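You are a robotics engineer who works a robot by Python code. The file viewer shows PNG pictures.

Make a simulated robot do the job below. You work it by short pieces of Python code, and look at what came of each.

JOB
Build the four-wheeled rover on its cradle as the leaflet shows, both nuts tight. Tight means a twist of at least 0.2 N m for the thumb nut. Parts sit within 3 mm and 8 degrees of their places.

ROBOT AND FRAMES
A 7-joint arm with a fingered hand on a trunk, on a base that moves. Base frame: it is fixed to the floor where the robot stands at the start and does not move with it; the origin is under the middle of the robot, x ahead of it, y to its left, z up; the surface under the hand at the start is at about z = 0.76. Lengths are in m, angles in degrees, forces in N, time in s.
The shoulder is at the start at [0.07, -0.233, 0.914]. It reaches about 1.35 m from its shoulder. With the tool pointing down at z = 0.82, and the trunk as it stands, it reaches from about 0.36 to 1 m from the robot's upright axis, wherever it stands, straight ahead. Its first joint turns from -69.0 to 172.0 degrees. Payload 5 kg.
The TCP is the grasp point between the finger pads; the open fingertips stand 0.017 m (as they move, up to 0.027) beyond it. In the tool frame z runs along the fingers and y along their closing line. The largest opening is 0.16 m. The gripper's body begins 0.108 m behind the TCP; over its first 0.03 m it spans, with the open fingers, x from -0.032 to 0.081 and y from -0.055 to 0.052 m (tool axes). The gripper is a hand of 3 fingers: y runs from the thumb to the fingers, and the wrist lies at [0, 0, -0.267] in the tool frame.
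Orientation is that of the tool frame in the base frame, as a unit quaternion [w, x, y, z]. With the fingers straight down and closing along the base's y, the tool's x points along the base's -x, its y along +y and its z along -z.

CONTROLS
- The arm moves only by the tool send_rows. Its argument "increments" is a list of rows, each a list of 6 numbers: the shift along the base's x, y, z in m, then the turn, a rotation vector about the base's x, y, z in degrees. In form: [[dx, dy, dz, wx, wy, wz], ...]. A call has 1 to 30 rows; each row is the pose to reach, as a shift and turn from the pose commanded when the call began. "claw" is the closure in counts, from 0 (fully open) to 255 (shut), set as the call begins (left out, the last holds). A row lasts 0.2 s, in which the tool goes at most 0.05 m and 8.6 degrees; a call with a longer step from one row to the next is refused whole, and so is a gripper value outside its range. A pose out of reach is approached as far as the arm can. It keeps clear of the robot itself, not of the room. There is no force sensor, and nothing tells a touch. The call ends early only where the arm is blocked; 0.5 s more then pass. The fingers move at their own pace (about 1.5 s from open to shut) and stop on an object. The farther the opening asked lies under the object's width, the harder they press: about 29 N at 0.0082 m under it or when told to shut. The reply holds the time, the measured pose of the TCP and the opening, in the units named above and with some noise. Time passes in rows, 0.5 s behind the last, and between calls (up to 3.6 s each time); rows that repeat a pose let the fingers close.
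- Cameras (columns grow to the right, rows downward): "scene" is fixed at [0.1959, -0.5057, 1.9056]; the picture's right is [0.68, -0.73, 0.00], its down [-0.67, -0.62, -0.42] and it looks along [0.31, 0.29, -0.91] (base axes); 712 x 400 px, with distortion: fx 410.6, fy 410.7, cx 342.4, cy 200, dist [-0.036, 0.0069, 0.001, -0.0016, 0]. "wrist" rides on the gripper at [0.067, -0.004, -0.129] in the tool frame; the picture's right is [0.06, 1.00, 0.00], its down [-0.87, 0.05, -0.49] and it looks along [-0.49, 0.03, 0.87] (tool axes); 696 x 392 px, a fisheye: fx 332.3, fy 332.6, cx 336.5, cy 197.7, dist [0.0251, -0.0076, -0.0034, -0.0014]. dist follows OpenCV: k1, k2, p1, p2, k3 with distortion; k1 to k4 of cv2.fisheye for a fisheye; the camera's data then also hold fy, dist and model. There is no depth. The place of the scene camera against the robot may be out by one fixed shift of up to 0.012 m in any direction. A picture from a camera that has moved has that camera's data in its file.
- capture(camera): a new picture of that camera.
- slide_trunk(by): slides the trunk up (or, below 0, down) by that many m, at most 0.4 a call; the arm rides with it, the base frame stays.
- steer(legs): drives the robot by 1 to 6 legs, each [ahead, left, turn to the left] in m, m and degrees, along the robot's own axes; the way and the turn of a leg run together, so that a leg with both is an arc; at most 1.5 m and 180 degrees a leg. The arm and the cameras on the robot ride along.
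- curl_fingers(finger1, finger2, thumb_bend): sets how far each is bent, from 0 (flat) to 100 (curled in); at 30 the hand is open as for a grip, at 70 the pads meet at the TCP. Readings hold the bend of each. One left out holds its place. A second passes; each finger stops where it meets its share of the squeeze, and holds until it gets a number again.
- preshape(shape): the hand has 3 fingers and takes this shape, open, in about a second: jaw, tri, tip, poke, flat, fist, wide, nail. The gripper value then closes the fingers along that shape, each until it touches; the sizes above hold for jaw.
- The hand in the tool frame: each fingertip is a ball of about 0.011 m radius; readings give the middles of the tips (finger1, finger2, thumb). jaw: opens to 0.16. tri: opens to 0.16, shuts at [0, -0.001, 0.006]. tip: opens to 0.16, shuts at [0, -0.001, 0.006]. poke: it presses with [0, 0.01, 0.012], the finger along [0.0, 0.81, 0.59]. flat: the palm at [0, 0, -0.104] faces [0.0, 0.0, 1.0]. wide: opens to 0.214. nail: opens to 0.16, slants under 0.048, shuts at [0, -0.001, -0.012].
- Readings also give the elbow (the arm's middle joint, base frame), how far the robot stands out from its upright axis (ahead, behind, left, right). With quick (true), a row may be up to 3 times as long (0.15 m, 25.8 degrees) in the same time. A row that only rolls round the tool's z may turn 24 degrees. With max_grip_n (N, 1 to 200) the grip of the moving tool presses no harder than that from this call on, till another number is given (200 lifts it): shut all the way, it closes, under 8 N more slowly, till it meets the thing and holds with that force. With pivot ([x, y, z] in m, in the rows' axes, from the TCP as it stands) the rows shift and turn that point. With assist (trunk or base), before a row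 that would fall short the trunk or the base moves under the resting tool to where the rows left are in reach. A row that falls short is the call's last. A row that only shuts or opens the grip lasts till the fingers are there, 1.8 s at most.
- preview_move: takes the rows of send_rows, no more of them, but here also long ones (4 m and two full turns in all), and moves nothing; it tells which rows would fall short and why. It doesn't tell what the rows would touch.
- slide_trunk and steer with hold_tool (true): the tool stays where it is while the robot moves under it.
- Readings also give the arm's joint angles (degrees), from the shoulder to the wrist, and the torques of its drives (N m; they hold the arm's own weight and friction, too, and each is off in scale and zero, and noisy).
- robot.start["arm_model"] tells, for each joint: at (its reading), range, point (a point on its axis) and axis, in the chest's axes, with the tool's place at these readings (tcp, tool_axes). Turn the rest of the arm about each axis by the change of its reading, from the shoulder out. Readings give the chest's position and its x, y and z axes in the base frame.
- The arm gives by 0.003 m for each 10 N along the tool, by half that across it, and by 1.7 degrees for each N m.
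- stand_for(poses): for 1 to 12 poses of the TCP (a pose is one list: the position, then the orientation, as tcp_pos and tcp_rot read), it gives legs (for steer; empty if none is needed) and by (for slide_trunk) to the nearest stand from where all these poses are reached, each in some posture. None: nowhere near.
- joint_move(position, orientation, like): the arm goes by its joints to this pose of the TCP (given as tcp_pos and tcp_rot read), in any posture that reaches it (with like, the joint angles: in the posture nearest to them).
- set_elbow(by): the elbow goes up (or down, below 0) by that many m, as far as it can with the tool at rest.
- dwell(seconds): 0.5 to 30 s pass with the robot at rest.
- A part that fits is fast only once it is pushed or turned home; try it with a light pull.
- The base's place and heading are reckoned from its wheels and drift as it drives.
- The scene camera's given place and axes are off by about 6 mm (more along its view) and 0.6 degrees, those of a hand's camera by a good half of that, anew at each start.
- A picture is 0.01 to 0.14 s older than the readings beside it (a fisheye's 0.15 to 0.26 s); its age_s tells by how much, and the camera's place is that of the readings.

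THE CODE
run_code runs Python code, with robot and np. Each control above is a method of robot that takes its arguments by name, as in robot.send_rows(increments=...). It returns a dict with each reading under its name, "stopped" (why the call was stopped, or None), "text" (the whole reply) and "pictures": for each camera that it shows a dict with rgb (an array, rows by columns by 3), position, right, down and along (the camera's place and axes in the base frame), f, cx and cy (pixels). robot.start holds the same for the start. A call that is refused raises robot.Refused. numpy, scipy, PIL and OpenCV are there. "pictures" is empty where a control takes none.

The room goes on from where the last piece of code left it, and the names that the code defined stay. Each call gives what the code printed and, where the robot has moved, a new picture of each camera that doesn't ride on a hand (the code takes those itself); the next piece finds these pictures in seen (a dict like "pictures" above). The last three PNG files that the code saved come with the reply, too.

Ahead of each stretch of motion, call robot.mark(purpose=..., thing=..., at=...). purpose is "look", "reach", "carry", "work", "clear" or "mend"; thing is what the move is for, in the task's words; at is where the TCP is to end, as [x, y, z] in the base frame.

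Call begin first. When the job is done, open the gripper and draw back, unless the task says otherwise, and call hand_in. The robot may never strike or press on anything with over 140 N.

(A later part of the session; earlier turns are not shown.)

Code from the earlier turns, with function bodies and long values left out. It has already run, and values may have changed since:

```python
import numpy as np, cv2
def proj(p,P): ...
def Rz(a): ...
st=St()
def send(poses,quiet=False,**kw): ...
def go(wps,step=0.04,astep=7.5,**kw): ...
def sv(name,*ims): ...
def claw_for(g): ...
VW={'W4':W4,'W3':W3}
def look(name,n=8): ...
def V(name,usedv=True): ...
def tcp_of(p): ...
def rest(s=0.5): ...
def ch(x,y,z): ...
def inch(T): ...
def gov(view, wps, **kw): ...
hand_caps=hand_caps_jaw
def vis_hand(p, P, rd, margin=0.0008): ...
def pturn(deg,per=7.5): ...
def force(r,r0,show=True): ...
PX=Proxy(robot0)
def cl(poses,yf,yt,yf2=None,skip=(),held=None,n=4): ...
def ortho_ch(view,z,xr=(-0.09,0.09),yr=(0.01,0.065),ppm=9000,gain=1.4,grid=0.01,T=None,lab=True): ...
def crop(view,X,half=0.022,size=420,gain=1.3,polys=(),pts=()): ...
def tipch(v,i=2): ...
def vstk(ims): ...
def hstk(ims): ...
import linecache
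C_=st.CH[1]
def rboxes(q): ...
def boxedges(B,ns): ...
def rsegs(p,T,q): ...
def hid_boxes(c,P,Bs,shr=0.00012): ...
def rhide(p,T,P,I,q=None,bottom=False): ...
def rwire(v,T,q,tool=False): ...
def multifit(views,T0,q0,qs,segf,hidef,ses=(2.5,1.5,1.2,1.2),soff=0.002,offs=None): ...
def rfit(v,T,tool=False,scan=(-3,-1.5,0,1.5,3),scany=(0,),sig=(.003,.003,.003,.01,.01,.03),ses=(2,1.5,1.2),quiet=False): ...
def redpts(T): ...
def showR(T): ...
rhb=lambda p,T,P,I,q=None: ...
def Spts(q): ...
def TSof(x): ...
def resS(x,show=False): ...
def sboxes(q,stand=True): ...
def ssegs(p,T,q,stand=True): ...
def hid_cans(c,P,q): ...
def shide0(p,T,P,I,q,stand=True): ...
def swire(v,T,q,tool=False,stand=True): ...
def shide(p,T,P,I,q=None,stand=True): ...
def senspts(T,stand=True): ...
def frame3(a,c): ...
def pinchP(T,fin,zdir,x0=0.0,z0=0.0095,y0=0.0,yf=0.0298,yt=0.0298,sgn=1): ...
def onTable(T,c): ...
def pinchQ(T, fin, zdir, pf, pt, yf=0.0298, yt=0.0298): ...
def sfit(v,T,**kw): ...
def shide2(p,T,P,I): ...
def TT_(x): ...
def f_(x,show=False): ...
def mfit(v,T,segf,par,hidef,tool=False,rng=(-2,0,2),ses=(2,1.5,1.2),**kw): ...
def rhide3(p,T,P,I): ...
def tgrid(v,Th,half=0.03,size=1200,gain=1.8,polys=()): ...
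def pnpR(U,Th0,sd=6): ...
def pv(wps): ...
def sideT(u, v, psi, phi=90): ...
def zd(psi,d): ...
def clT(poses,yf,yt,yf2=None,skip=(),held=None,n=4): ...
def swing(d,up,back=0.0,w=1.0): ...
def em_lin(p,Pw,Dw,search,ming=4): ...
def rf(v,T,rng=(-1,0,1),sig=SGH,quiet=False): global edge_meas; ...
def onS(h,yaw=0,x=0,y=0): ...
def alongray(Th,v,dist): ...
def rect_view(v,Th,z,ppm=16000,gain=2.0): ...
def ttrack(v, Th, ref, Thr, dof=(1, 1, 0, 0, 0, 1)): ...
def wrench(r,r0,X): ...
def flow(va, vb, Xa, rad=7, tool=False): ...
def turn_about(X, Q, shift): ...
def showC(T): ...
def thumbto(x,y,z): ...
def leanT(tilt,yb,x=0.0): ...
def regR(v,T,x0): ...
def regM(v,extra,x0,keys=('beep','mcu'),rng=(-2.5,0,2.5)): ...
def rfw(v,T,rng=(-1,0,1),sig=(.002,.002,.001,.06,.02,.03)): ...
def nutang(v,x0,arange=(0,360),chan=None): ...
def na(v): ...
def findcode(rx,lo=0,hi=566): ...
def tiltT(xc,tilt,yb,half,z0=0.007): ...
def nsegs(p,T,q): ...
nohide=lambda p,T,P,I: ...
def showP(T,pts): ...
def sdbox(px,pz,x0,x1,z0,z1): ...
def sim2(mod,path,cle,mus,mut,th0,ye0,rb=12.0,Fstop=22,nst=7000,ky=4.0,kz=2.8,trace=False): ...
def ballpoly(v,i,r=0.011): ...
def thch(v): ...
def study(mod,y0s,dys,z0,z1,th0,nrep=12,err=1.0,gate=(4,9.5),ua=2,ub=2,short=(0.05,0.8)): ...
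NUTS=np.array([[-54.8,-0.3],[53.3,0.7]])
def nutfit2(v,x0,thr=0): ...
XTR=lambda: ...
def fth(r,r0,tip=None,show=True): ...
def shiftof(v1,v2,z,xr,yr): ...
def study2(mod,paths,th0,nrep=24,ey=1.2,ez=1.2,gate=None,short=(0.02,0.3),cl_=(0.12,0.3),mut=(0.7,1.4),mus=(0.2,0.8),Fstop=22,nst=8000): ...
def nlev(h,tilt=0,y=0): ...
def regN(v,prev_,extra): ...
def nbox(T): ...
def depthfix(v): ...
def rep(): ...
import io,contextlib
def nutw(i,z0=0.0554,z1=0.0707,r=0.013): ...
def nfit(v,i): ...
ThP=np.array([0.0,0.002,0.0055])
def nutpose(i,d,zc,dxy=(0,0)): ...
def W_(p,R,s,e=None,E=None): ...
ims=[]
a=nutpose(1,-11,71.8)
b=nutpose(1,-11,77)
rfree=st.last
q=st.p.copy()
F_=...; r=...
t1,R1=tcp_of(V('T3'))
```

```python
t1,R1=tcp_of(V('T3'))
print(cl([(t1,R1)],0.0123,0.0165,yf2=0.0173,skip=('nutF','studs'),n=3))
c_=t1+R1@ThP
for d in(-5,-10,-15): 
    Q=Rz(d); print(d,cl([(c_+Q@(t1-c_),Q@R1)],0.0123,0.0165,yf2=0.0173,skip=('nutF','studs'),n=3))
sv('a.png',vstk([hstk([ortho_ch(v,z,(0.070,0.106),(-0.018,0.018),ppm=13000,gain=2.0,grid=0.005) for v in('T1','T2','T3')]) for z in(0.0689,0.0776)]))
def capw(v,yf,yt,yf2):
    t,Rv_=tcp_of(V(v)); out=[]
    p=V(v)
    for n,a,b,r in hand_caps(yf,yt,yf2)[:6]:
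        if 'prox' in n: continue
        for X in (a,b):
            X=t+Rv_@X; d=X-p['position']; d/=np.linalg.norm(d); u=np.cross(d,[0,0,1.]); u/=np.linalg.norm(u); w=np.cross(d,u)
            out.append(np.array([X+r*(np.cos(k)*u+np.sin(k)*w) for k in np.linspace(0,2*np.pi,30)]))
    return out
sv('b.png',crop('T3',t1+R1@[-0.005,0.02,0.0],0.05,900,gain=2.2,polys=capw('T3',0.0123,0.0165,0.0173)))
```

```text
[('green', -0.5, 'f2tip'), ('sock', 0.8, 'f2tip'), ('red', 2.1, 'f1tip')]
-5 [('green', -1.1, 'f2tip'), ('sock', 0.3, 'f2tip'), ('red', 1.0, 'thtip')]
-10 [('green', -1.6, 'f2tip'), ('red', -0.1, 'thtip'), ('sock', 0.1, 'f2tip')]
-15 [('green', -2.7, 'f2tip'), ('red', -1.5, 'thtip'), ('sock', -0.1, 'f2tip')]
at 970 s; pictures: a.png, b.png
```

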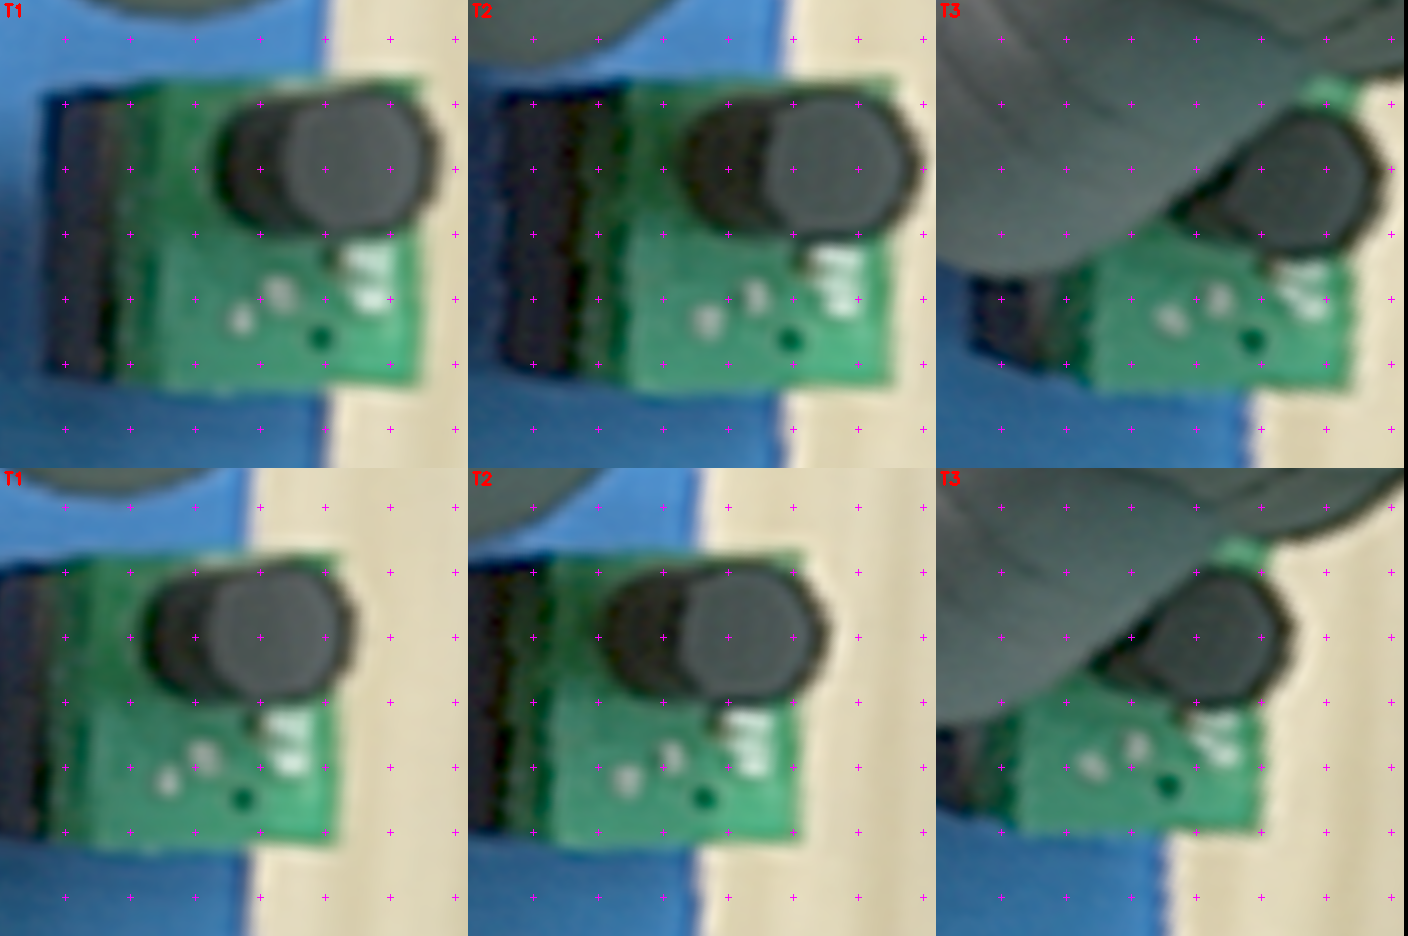

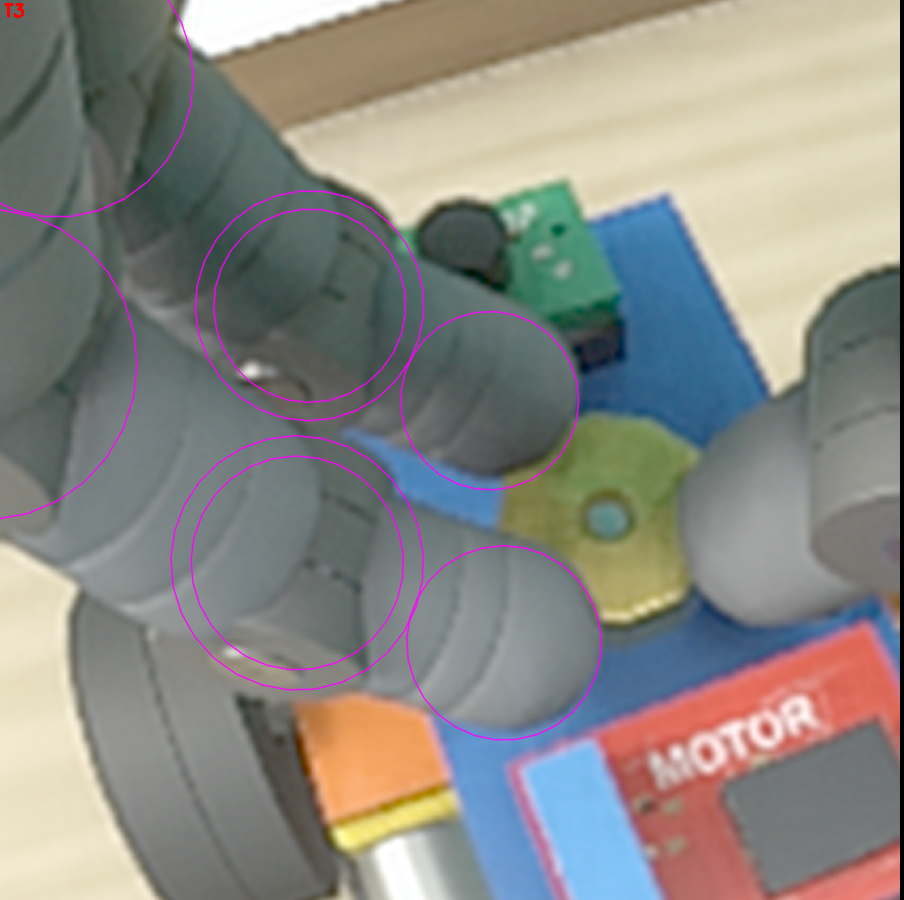

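```python
def nutW(i,d,zc,s=0.004,dxy=(0,0),v='T2'):
    t,Rv_=tcp_of(V(v)); return W_(*nutpose(i,d,zc,dxy),s,e=t-VW[v]['cmd_p'],E=Rv_@VW[v]['cmd_R'].T)
PX.mark(purpose='reach',thing='rear thumb nut, new hold for a longer stroke',at=nutpose(1,-2,73.5)[0].tolist())
r=go([nutW(1,-19,72.5,0.006)],astep=8.4,quiet=True); force(r,rfree); print(r['joint torques'][6])
r=go([nutW(1,-12,74.2),nutW(1,-2,73.5)],astep=10.5 if 0 else 8.4,claw=claw_for(0.024),quiet=True); r=rest(); force(r,rfree); print(r['fingertips'],r['joint torques'][6],r['joint angles'][6])
look('T4',n=12); regN('T4','T2',XTR()); t1,R1=tcp_of(V('T4')); print(inch((t1+R1@ThP,R1))); [tipch('T4',i) for i in range(3)]
sv('a.png',crop('T4',t1+R1@[0,0,0.005],0.045,900,gain=2.0))
sv('b.png',hstk([ortho_ch(v,0.0707,(0.035,0.072),(-0.018,0.018),ppm=19000,gain=1.8,grid=0.005) for v in('T2','T4')]))
```

```text
F(chassis axes) [ 2.2  1.7 -2.2] resid [-0.02  0.    0.01  0.16 -0.   -0.03 -0.07]
0.53
  F(chassis axes) [-1.4  0.1 -2.7] resid [-0.11 -1.01  0.01 -0.46 -0.05  0.06  0.01]
[[0.0151, 0.0194, 0.0048], [-0.0148, 0.0214, 0.0059], [-0.0005, -0.0234, 0.0038]] 0.61 60.9
 reg T4 [-4.  -0.4 -3. ] -0.13 [None, ([53.3, 0.7], 16.4, 99)]
(array([52.7,  0.8, 75.1]), array([-1.7995e+02,  1.0000e-01,  1.7805e+02]))
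  tip 0 in chassis [38.2 18.7 75.8] [0.0151, 0.0194, 0.0048]
  tip 1 in chassis [68.2 19.7 74.7] [-0.0148, 0.0214, 0.0059]
  tip 2 in chassis [ 52.4 -24.6  76.8] [-0.0005, -0.0234, 0.0038]
at 972 s; pictures: scene, a.png, b.png
```

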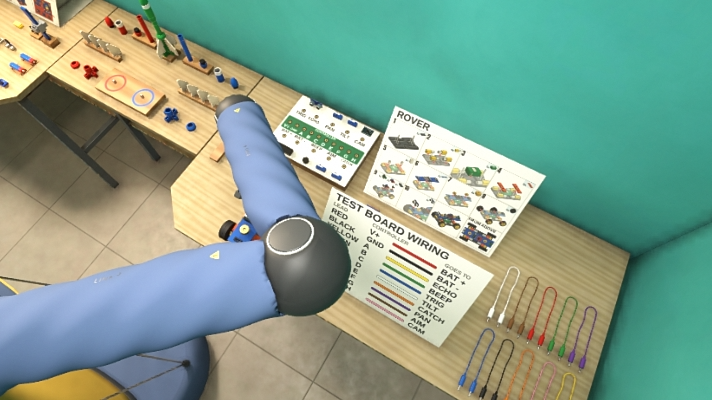

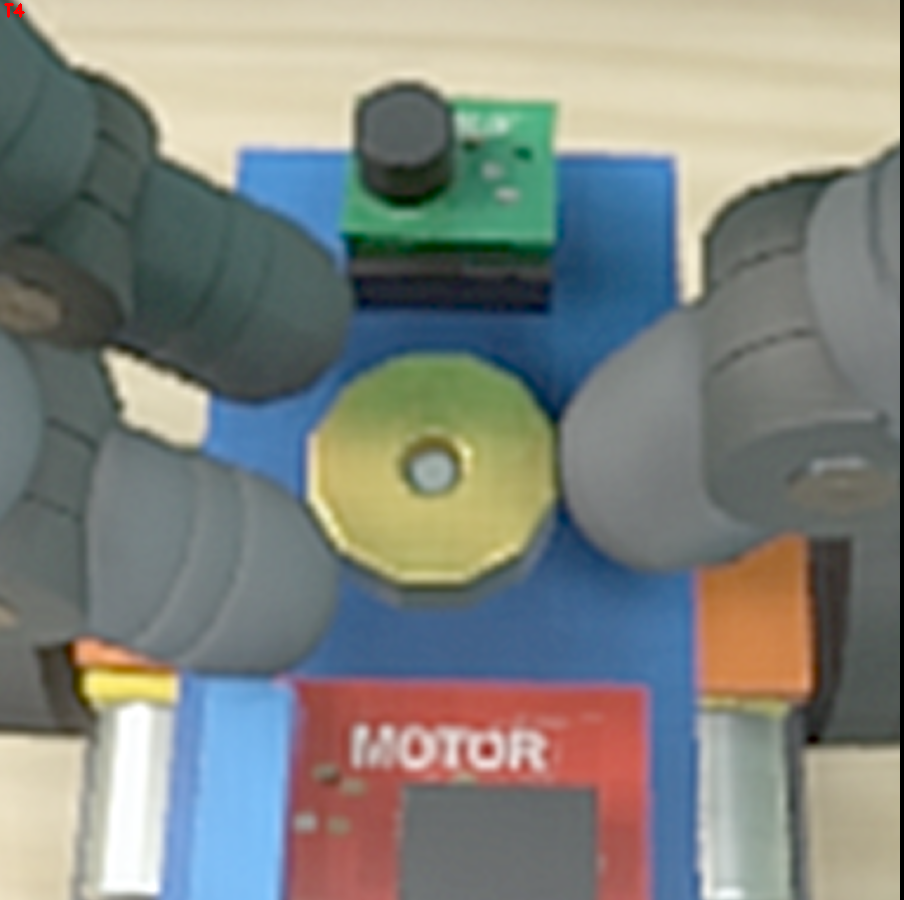

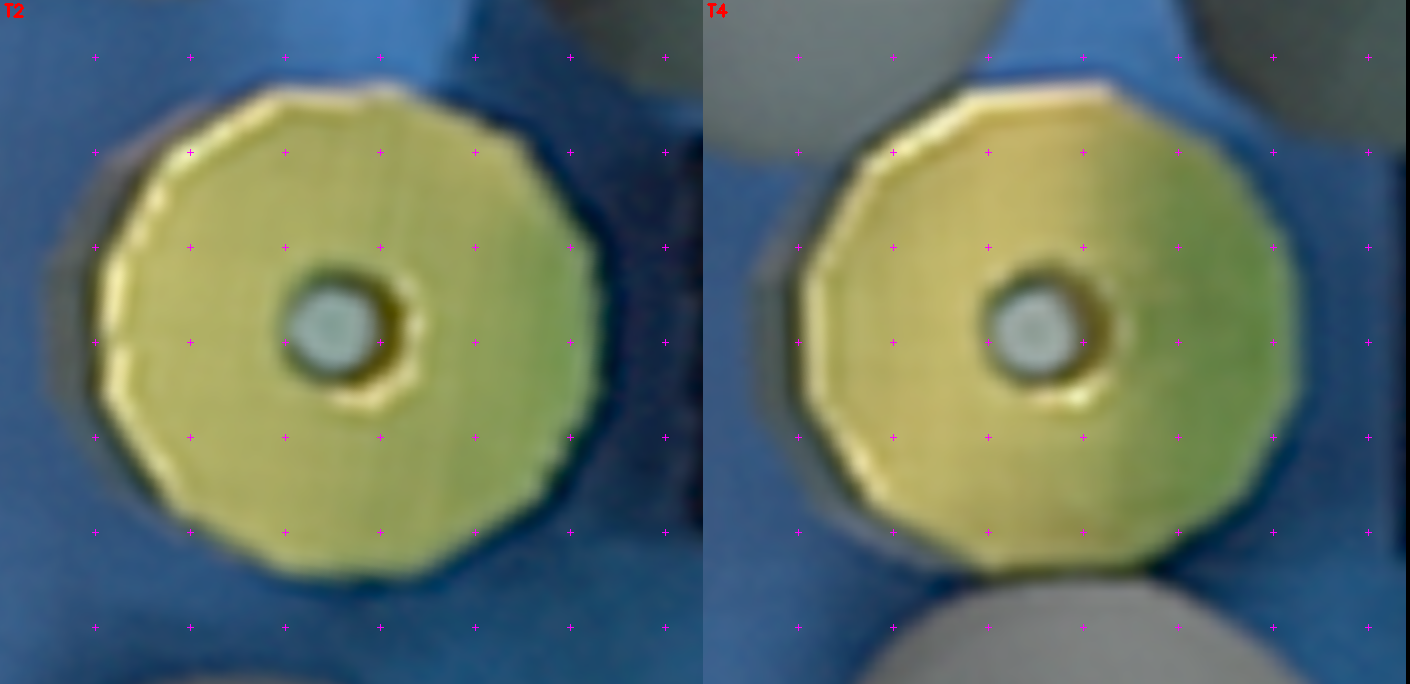

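```python
PX.mark(purpose='work',thing='tighten the rear thumb nut',at=st.p.tolist())
def nrep(r):
    with contextlib.redirect_stdout(io.StringIO()): F=force(r,rfree)
    print(' F',np.round(F,1),'tw',round(r['joint torques'][6]-0.59,2),'J7',r['joint angles'][6],(np.array(r['fingertips'])[:,1:]*1000).round(0).tolist(),np.round(C_.T@(np.array(r['tcp_pos'])-np.array(rfree['tcp_pos']))*1000,1)); return F
def pturn2(deg,per=4,shift=(0,0,0),**kw):
    c=st.p+st.R@ThP; n=int(np.ceil(abs(deg)/per)); P_=[]
    for i in range(1,n+1):
        Q=Rz(deg*i/n); P_.append((c+Q@(st.p-c)+C_@np.array(shift)*0.001*i/n,Q@st.R))
    return send(P_,quiet=True,**kw)
q=st.p+C_@[0.0002,-0.0002,-0.0005]
r=send([(q,st.R.copy())]*2,claw=claw_for(0.010),quiet=True); F_=nrep(r)
if np.hypot(F_[0],F_[1])<8:
    r=go([(st.p+[0,0,-0.006],None,0.003)],quiet=True); F_=nrep(r)
    if np.hypot(F_[0],F_[1])<10:
        r=pturn2(-15,4,(-0.6,0,0)); F_=nrep(r)
        if np.hypot(F_[0],F_[1])<13 and r['joint torques'][6]<1.1:
            r=pturn2(-11,4,(-0.6,0,0)); F_=nrep(r)
look('T5',n=12); regN('T5','T4',XTR()); t1,R1=tcp_of(V('T5')); print(inch((t1+R1@ThP,R1))); [tipch('T5',i) for i in range(3)]
sv('a.png',crop('T5',t1+R1@[0,0,0.005],0.045,900,gain=2.0))
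sv('b.png',hstk([ortho_ch(v,0.0707,(0.035,0.072),(-0.018,0.018),ppm=19000,gain=1.8,grid=0.005) for v in('T4','T5')]))
```

```text
F [-0.8 -0.  -4.3] tw -0.01 J7 60.9 [[17.0, 7.0], [18.0, 6.0], [-19.0, 6.0]] [ 1.1 -0.3  3.5]
 F [ -0.2   0.4 -14. ] tw -0.06 J7 60.7 [[17.0, 7.0], [17.0, 4.0], [-19.0, 4.0]] [ 0.3 -1.6  0.2]
 F [  1.2   4.2 -14.4] tw 0.11 J7 75.0 [[16.0, 5.0], [16.0, 6.0], [-19.0, 4.0]] [-2.1 -1.4  0.5]
 F [  2.9   3.9 -16.7] tw 0.13 J7 85.9 [[12.0, 6.0], [16.0, 6.0], [-8.0, -1.0]] [-2.  -2.   2.4]
 reg T5 [-2.7 -1.4 -2.4] 0.35 [None, None]
(array([50.9,  0.4, 72.9]), array([-179.74,   -0.18,  152.96]))
  tip 0 in chassis [42.4 16.1 72.9] [0.0147, 0.0121, 0.0055]
  tip 1 in chassis [71.1  6.1 72.3] [-0.0154, 0.0162, 0.006]
  tip 2 in chassis [46.2 -8.2 79.2] [0.0003, -0.0079, -0.0008]
at 977 s; pictures: scene, a.png, b.png
```

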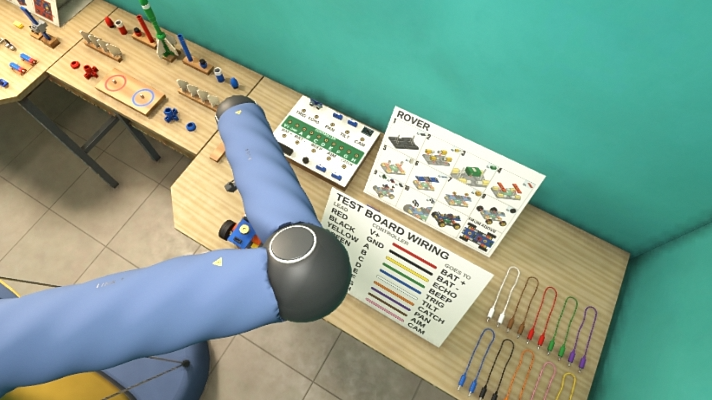

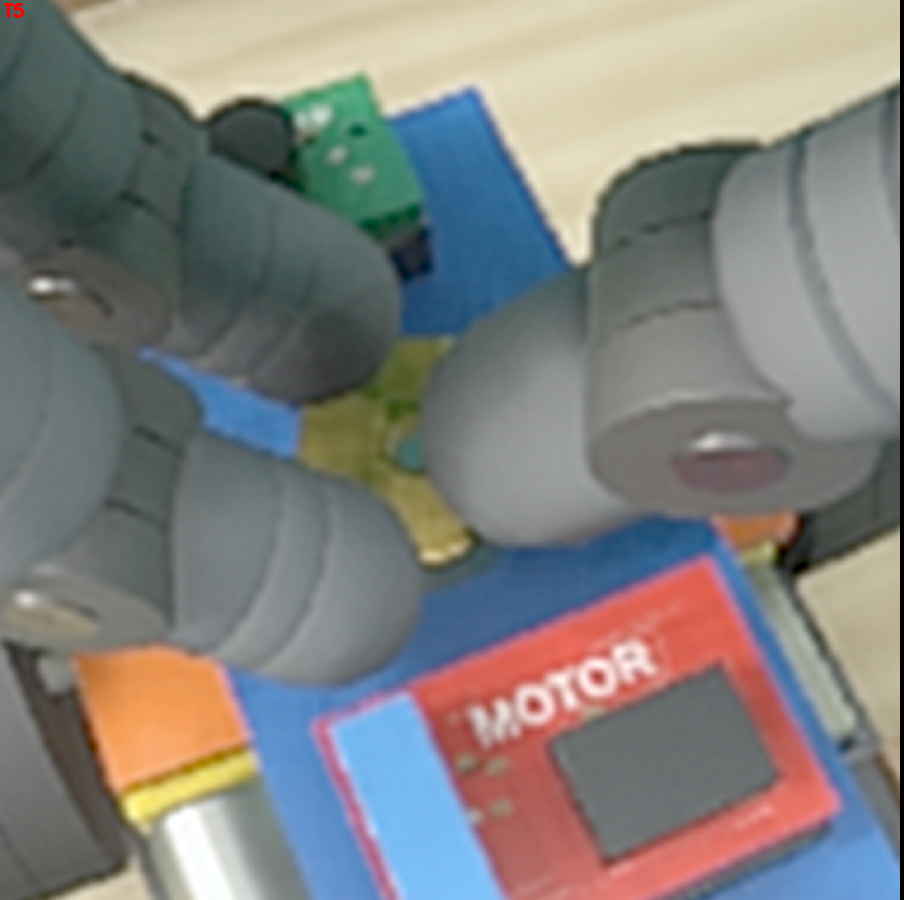

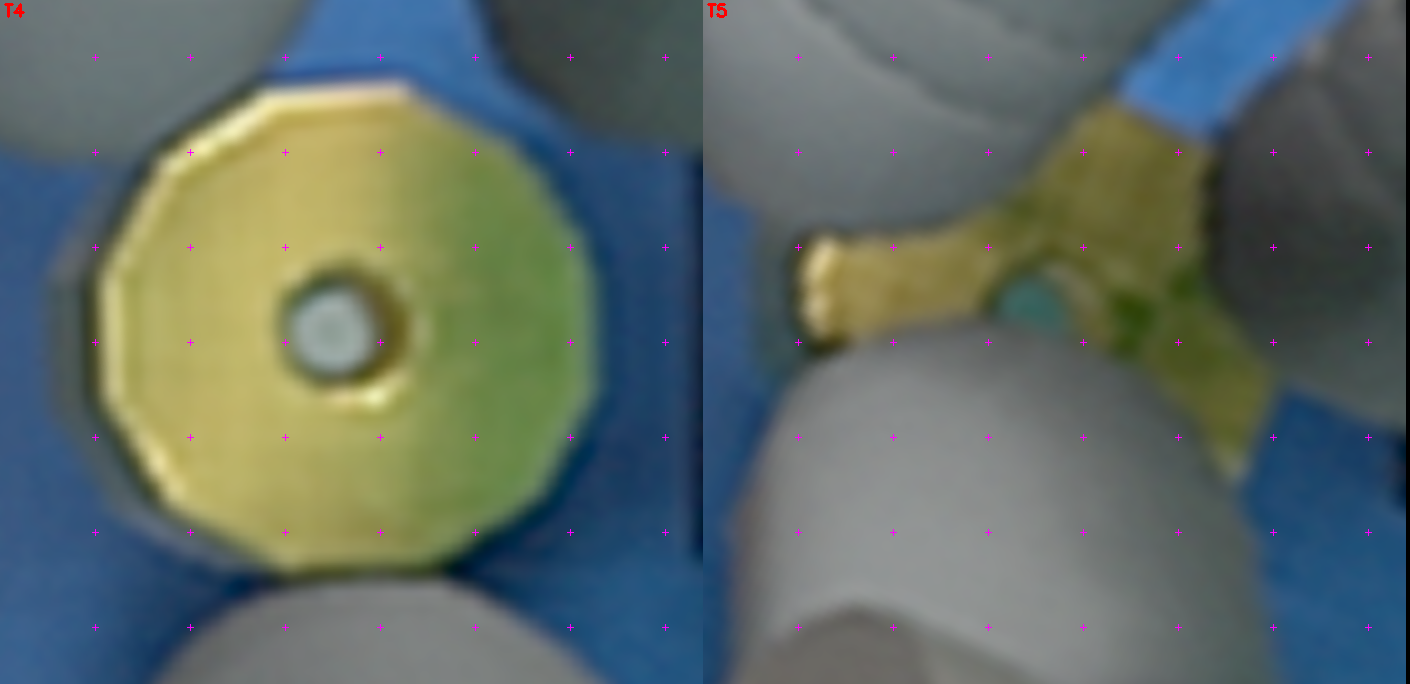

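```python
rows=[]
for v,p in VW.items():
    rd=p.get('rd')
    if not rd or 'rgb' not in p or rd['clock']<428 or v.endswith('z') or v.endswith('raw'): continue
    o=[]
    for i in(0,1):
        try:
            pp=V(v); X=ch(NUTS[i][0]/1000,NUTS[i][1]/1000,0.0707); uv=proj(pp,X); d=np.linalg.norm(X-pp['position'])
            a=None
            if 30<uv[0]<666 and 25<uv[1]<367 and d<0.26 and np.dot(X-pp['position'],pp['along'])>0 and (pp['position'][2]-X[2])/d>0.6:
                a=nutfit2(v,NUTS[i]+[1,0])
            o.append('  -  ' if a is None or a[3]<90 or abs(a[1]-12.7)>0.35 else '%5.1f'%a[2])
        except Exception as e: o.append('  ?  ')
    if o!=['  -  ','  -  ']: rows.append((rd['clock'],v,o))
rows.sort(); s=''
for k,(c,v,o) in enumerate(rows): s+='%6.1f %-4s %s %s'%(c,v,*o)+('\n' if k%4==3 else ' | ')
print(s)
```

```text
428.5 M33    -    18.2 |  436.2 M38    6.4   -   |  452.9 N3    25.0   -   |  454.3 N4     -     1.2
 456.0 N5     -     1.8 |  457.1 N6    13.7   2.1 |  460.8 N7     -     1.8 |  463.2 N8     -     2.0
 470.2 N10    -     2.2 |  479.0 N12    -     2.0 |  487.5 N14    -     1.5 |  496.6 N16    -     2.1
 509.2 N18   17.7   -   |  514.0 N21    -     2.8 |  515.7 N22    -     3.0 |  518.2 P0    27.1   3.1
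 649.9 Q5    28.2   -   |  649.9 Q5b   27.8   1.2 |  667.6 Q15   28.4   -   |  669.1 Q16   28.2   -  
 670.7 Q17   27.8   -   |  670.7 Q17b  28.0   -   |  671.9 Q18   28.0   -   |  673.5 Q19   28.0   -  
 675.2 Q20   28.4   -   |  677.1 Q21   28.1   -   |  677.1 Q21b  28.2   -   |  678.6 Q22   28.0   -  
 679.9 Q23   28.0   -   |  680.6 Q24   28.2   -   |  684.1 Q25   28.4   -   |  686.1 Q26    1.1   -  
 713.0 G12    -    11.2 |  715.2 G13    -    11.1 |  717.2 G14    -    10.4 |  718.8 G15    -    11.6
 720.6 G16    -    10.1 |  721.8 G17    -    11.5 |  725.7 G18    -    11.3 |  727.4 G19    5.3  11.1
 728.7 G20    8.8   -   |  728.7 G21    7.7  12.9 |  728.7 G22    7.9  12.9 |  728.7 G23    8.5  12.7
 728.7 tmp0   -    12.2 |  728.7 tmp1   -    11.3 |  728.7 tmp2   -    10.8 |  728.7 tmp3   -    10.8
 728.7 tmp4   -    11.1 |  728.7 tmp5   -    11.2 |  752.2 G24    9.7  13.4 |  752.2 G25    9.5  12.9
 753.1 G26    7.5  13.3 |  755.7 G27   13.2   -   |  757.9 G28    -    13.2 |  759.7 G29    -    12.8
 761.3 G30    -    14.3 |  762.8 G31    -    14.7 |  765.7 G32   12.2  13.5 |  767.9 G33    -    13.4
 773.3 G35    -    13.6 |  775.6 G36    -    13.9 |  775.6 G37    -    14.3 |  777.6 G38    -    13.6
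 779.3 G39    -    13.9 |  781.5 G40    -    14.5 |  800.0 R9     -    14.6 |  839.4 R23    -    12.9
 841.6 R24    -    13.9 |  842.7 R25    -    13.4 |  844.6 R26    -    12.8 |  847.0 R27    -    13.8
 849.1 R28    -    14.2 |  850.3 R29    -    13.8 |  851.7 R30    -    12.6 |  852.9 R31    -    12.2
 854.6 R32    -    13.1 |  855.4 R33    -    14.3 |  855.4 R34    -    15.6 |  864.8 R35    -    15.7
 864.8 R36    -    15.4 |  872.5 R37    -    16.9 |  874.5 R38    -    15.5 |  876.2 R39    -    16.3
 880.3 R40    -    16.3 |  882.4 R41    -    16.4 |  885.6 R42    -    17.1 |  885.6 R43    -    16.9
 888.2 R44    -    17.4 |  888.2 R45    -    17.2 |  889.2 R46    -    16.3 |  892.0 R47   17.2  17.2
 893.8 R48   17.7  15.2 |  895.9 R49   17.0  17.0 |  897.6 R50   17.0  16.2 |  900.0 R51    -    15.8
 902.9 R52    -    16.5 |  904.8 R53    -    16.5 |  909.0 R54    -    16.5 |  911.0 R55    -    17.3
 911.0 R56    -    16.9 |  912.7 R57   17.4  16.6 |  915.3 R58   17.1  15.0 |  917.8 R59   17.2  17.2
 918.9 R60   16.9  16.8 |  919.8 R61   18.0  15.7 |  920.9 R62    -    15.5 |  922.0 R63   17.7  15.9
 923.7 R64   17.5  17.1 |  926.3 R65   16.7  17.3 |  928.1 R66   17.7  16.0 |  928.1 R67   17.7  15.8
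 930.0 R68   17.6  17.1 |  931.3 R69   18.0  16.2 |  933.3 R70   17.6  16.5 |  935.5 R71   17.4  16.6
 938.7 R73    -    16.7 |  940.6 R74    -    17.2 |  942.3 R75    -    16.5 |  944.1 R76    -    17.5
 946.8 R77    -    17.1 |  949.0 R78   18.0  17.7 |  951.8 R79   19.0  17.9 |  954.3 R80   17.9  17.7
 956.5 R81   18.4  17.7 |  959.1 R82    -    17.4 |  961.3 R83    -    17.8 |  965.0 T1     -    16.5
 966.4 T2     -    17.2 |  972.0 T4     -    16.4 |
at 977 s; pictures: none, as the robot has not moved
```

```python
ThP=np.array([0.0,0.002,0.0055]); w1=nutW(1,-28,74,0.007,(-1,0)); w2=nutW(1,-27,82,0.008,(-1,0)); w3=nutW(1,-19,83,0.008,(-1,0))
ThP=np.array([0.0075,0.0,0.0055]); w4=nutW(1,6.5,82,0.008)
for d in(6.5,-10,-25,-43):
    print(d,cl([nutpose(1,d,68.5)],0.021,0.0225,yf2=0.071,skip=('nutF','studs'),n=3))
print('open',cl([nutpose(1,6.5,68.5)],0.030,0.032,yf2=0.071,n=4))
PX.mark(purpose='reach',thing='rear thumb nut, two-finger pinch',at=nutpose(1,6.5,68.5)[0].tolist())
go([w1,w2,w3],astep=8.4,quiet=True)
go([w4],astep=8.4,claw=claw_for(0.040),quiet=True)
r=PX.curl_fingers(finger1=60,finger2=40,thumb_bend=60); st.last=r; rfree=r; print(r['fingertips'],r['joint torques'])
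look('T6',n=24); regN('T6','T4',XTR()); t1,R1=tcp_of(V('T6')); print(inch((t1+R1@ThP,R1)))
sv('a.png',crop('T6',t1+R1@[0,0,0.005],0.055,900,gain=2.0))
sv('b.png',hstk([ortho_ch(v,0.0707,(0.035,0.072),(-0.018,0.018),ppm=19000,gain=1.8,grid=0.005) for v in('T2','T6')]))
```

```text
6.5 [('pcb', 1.8, 'thtip'), ('sock', 1.9, 'f1tip'), ('red', 2.6, 'f1tip')]
-10 [('pcb', 1.8, 'thtip'), ('sock', 7.9, 'f1tip'), ('red', 8.9, 'f1tip')]
-25 [('pcb', 1.8, 'thtip'), ('sock', 8.1, 'thtip'), ('red', 8.7, 'thtip')]
-43 [('red', 1.1, 'thtip'), ('sock', 1.2, 'thtip'), ('pcb', 1.8, 'f1tip')]
open [('pcb', 1.9, 'f1tip'), ('sock', 3.9, 'f1tip'), ('red', 4.5, 'f1tip'), ('nutF', 7.2, 'thtip')]
[[0.0151, 0.031, 0.0067], [-0.0147, 0.0693, 0.0067], [0.0003, -0.0327, 0.005]] [40.13, -8.54, 19.15, 1.64, -0.22, -0.42, 0.6]
 reg T6 [-3.7  0.  -1.3] 0.41 [None, ([53.3, 0.7], 16.1, 180)]
(array([52.6,  2. , 82.2]), array([ 1.7985e+02,  1.2000e-01, -1.7301e+02]))
at 980 s; pictures: scene, a.png, b.png
```

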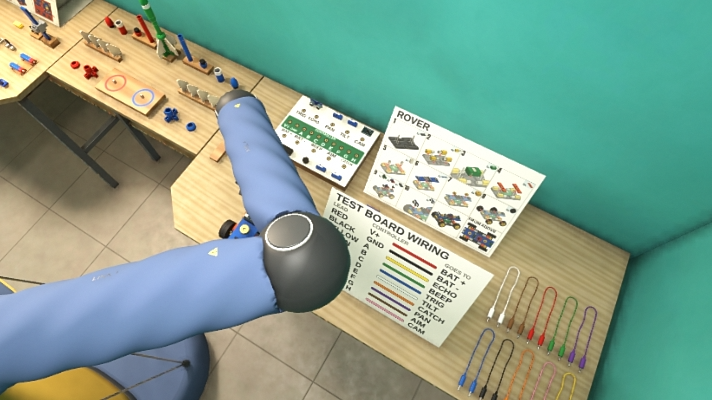

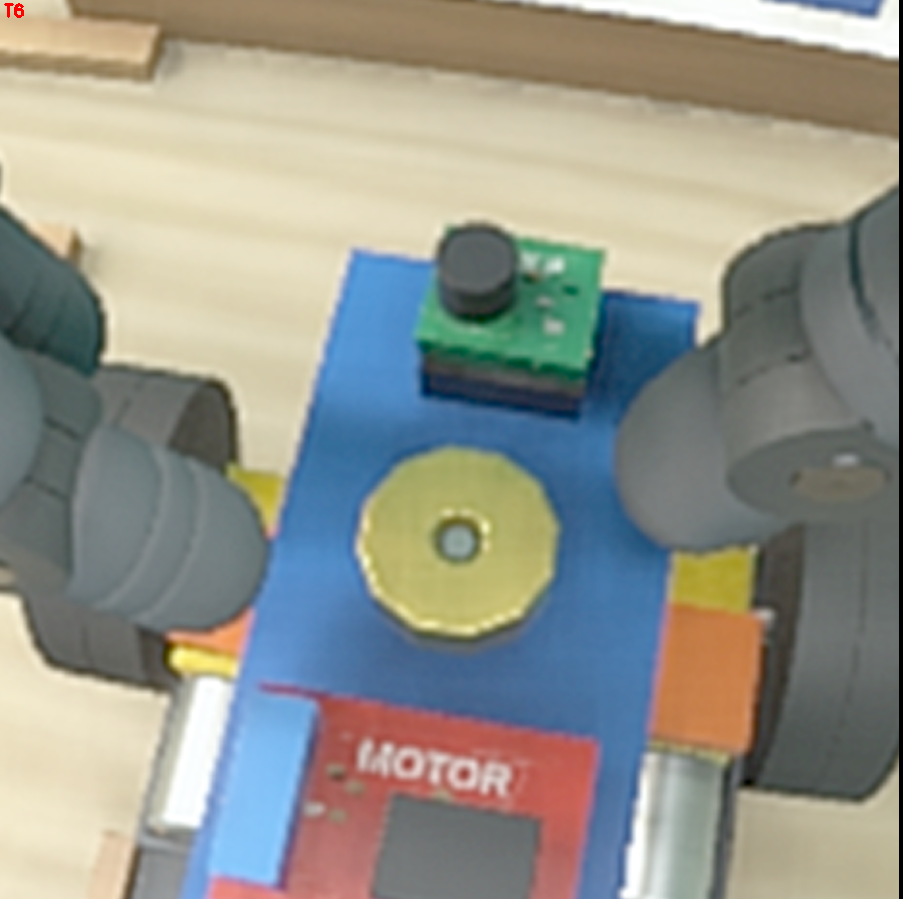

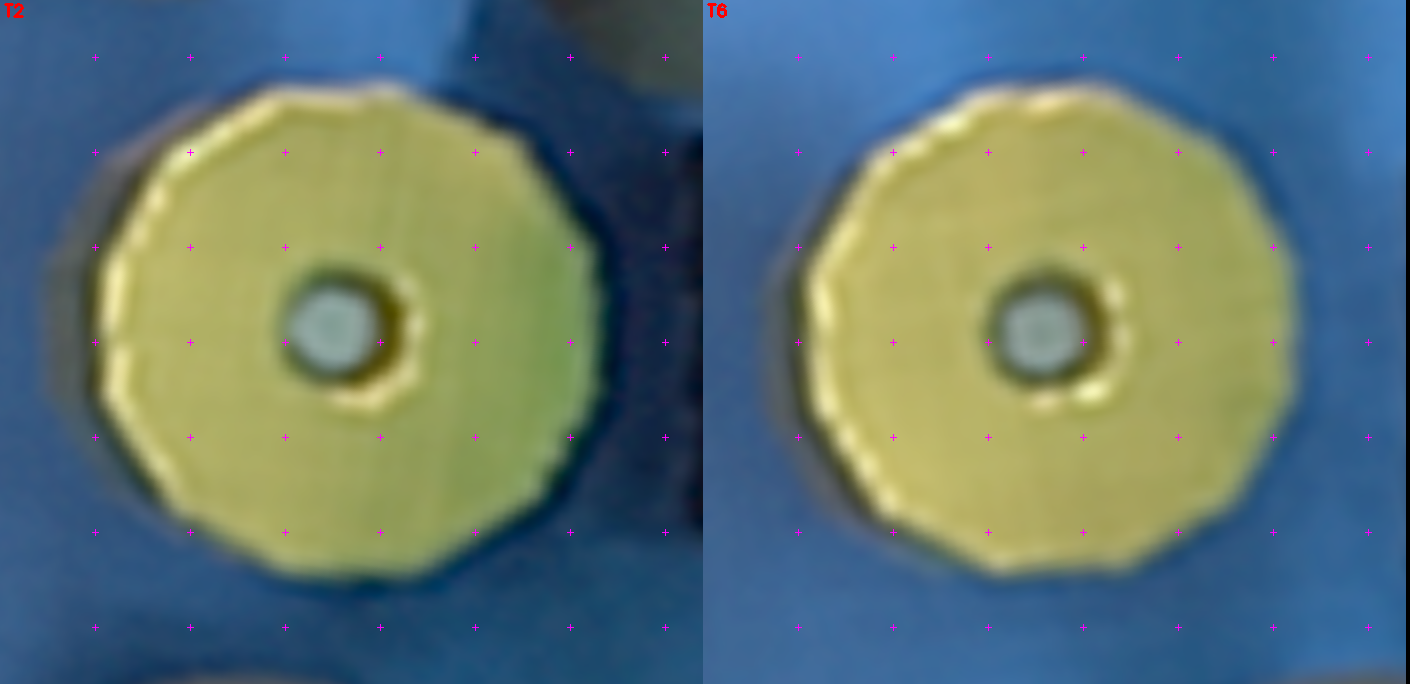

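```python
PX.mark(purpose='reach',thing='rear thumb nut, two-finger pinch',at=nutpose(1,6.5,68.5)[0].tolist())
r=go([nutW(1,6.5,74,0.009,v='T6'),nutW(1,6.5,68.8,0.0028,v='T6')],quiet=True); F_=nrep(r); rlow=r
look('T7',n=8); regN('T7','T6',XTR()); t1,R1=tcp_of(V('T7')); print(inch((t1+R1@ThP,R1)))
sv('a.png',crop('T7',t1+R1@[0,0,0.005],0.045,900,gain=2.0,polys=ballpoly('T7',0,0.011)+ballpoly('T7',2,0.011)))
```

```text
F [-0.2 -0.3  1.2] tw -0.05 J7 52.2 [[31.0, 7.0], [70.0, 6.0], [-33.0, 5.0]] [  2.   -3.2 -11.9]
 reg T7 [-3.5  0.9 -1.4] 0.32 [None, ([53.3, 0.7], 17.1, 180)]
(array([52.8,  0.2, 70.7]), array([-179.97,   -0.23, -173.31]))
at 981 s; pictures: scene, a.png
```

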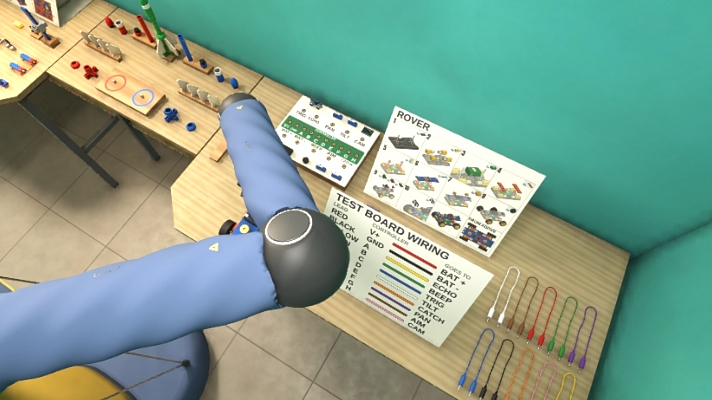

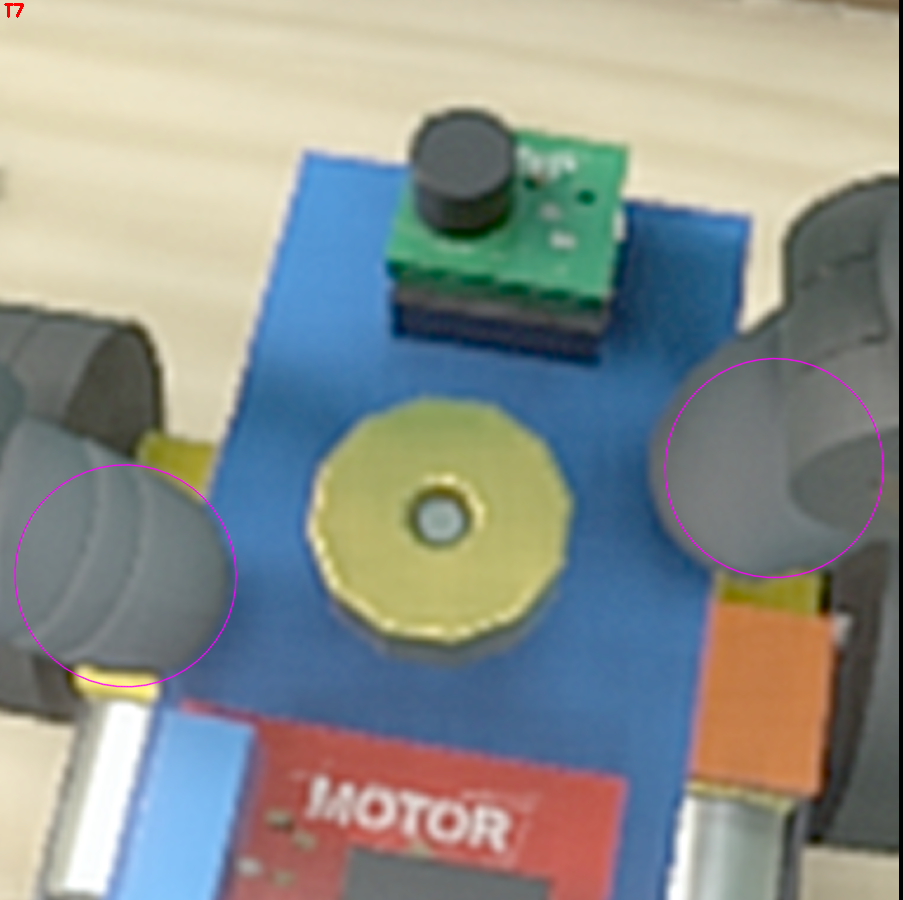

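```python
r=go([(st.p+C_@[0.0004,0.0003,-0.0022],None,0.003)],quiet=True); F_=nrep(r)
if F_[2]>-3:
    rfree=r
    PX.mark(purpose='work',thing='tighten the rear thumb nut',at=st.p.tolist())
    r=PX.curl_fingers(finger1=68,thumb_bend=66.5); st.last=r; F_=nrep(r); print(r['bend'],r['finger_gap'])
look('T8',n=8); regN('T8','T7',XTR()); t1,R1=tcp_of(V('T8')); print(inch((t1+R1@ThP,R1)));tipch('T8',0);tipch('T8',2)
sv('a.png',crop('T8',t1+R1@[0,0,0.005],0.045,900,gain=2.0,polys=ballpoly('T8',0,0.011)+ballpoly('T8',2,0.011)))
```

```text
F [-0.3 -0.5  2.2] tw -0.02 J7 52.2 [[31.0, 7.0], [70.0, 6.0], [-33.0, 5.0]] [  1.8  -1.3 -15.5]
 F [ 3.6 -1.6 -7.5] tw 0.08 J7 52.2 [[14.0, 6.0], [70.0, 6.0], [-21.0, 6.0]] [-0.6 -1.   2.3]
[68.0, 40.0, 66.0] 0.0235
 reg T8 [-3.3  1.  -1.2] 1.35 [None, ([53.3, 0.7], 19.9, 83)]
(array([53.5,  2.7, 69.6]), array([-1.7997e+02, -1.1000e-01, -1.7222e+02]))
  tip 0 in chassis [44.4 15.4 69. ] [0.0148, 0.0138, 0.0061]
  tip 2 in chassis [ 64.  -17.4  69.5] [-0.0002, -0.0213, 0.0056]
at 983 s; pictures: scene, a.png
```

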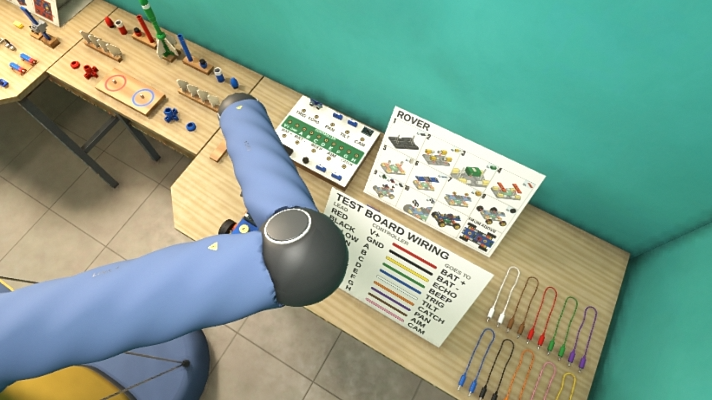

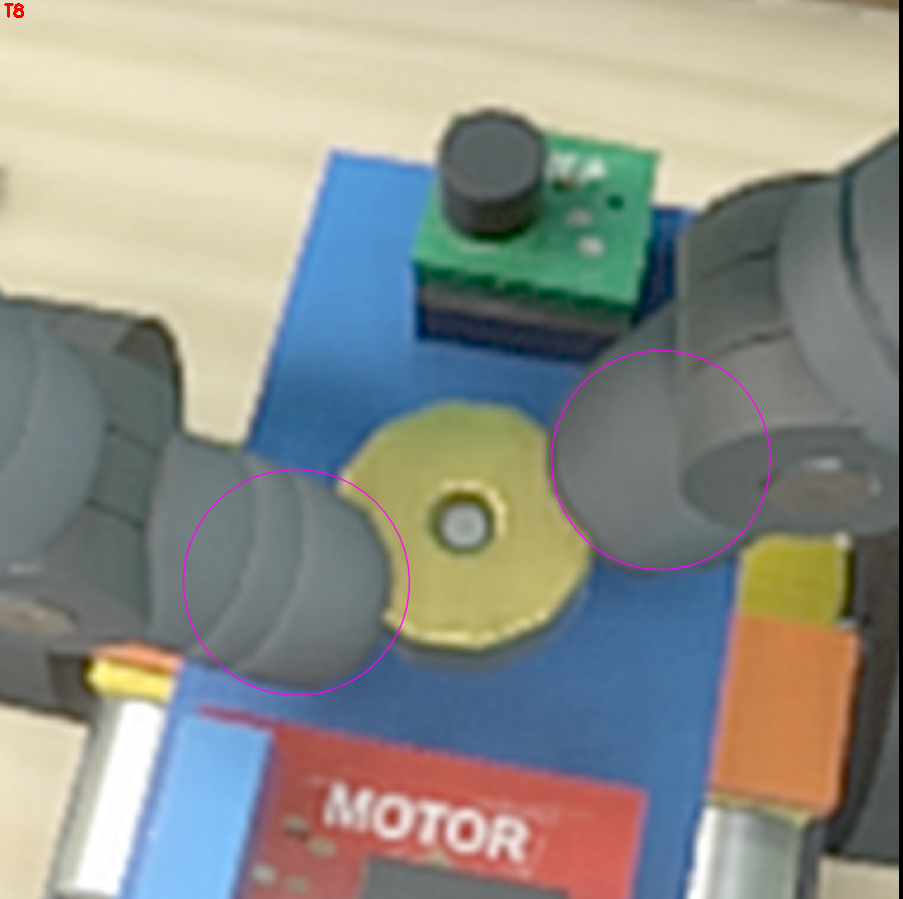

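```python
cand=[]
for v,p in VW.items():
    rd=p.get('rd')
    if not rd or 'rgb' not in p or rd['clock']<518 or v.endswith('z') or v.endswith('raw') or v.startswith('tmp'): continue
    pp=V(v)
    for i in(0,1):
        X=ch(NUTS[i][0]/1000,NUTS[i][1]/1000,0.065); uv=proj(pp,X); d=np.linalg.norm(X-pp['position'])
        if 30<uv[0]<666 and 25<uv[1]<367 and d<0.30 and np.dot(X-pp['position'],pp['along'])>0 and vis_hand(pp,X[None],rd,0.012).all():
            cand.append((round(float(np.degrees(np.arcsin((pp['position'][2]-X[2])/d))),0),round(float(d),2),v,i))
cand.sort(); print(cand[:24])
sel=[];seen_=set()
for c in cand:
    if (c[0]//4,c[3]) not in seen_ and len(sel)<6: sel.append(c); seen_.add((c[0]//4,c[3]))
print(sel)
sv('a.png',vstk([hstk([crop(c[2],ch(NUTS[c[3]][0]/1000,NUTS[c[3]][1]/1000,0.063),0.03,500,gain=2.0) for c in sel[k:k+3]]) for k in(0,3)]))
sv('b.png',vstk([hstk([crop(c[2],ch(NUTS[c[3]][0]/1000,NUTS[c[3]][1]/1000,0.063),0.03,500,gain=2.0,polys=nutw(c[3])) for c in sel[k:k+3]]) for k in(0,3)]))
```

```text
[(22.0, 0.22, 'WD10', 1), (22.0, 0.23, 'WD11', 1), (22.0, 0.23, 'WD9', 1), (29.0, 0.2, 'WC12', 1), (30.0, 0.2, 'WC13', 1), (30.0, 0.2, 'WC14', 1), (30.0, 0.2, 'WC15', 1), (34.0, 0.18, 'WC3', 1), (34.0, 0.18, 'WC4', 1), (34.0, 0.22, 'G34', 1), (35.0, 0.18, 'WC5', 1), (35.0, 0.18, 'WC6', 1), (35.0, 0.25, 'R1', 1), (37.0, 0.17, 'WC10', 1), (38.0, 0.17, 'WC11', 1), (38.0, 0.17, 'WC7', 1), (38.0, 0.17, 'WC8', 1), (38.0, 0.17, 'WC9', 1), (38.0, 0.26, 'G32', 0), (38.0, 0.26, 'G33', 0), (38.0, 0.27, 'G36', 0), (38.0, 0.27, 'G37', 0), (38.0, 0.27, 'G38', 0), (38.0, 0.27, 'G39', 0)]
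[(22.0, 0.22, 'WD10', 1), (29.0, 0.2, 'WC12', 1), (34.0, 0.18, 'WC3', 1), (37.0, 0.17, 'WC10', 1), (38.0, 0.26, 'G32', 0), (40.0, 0.24, 'G24', 0)]
at 983 s; pictures: a.png, b.png
```

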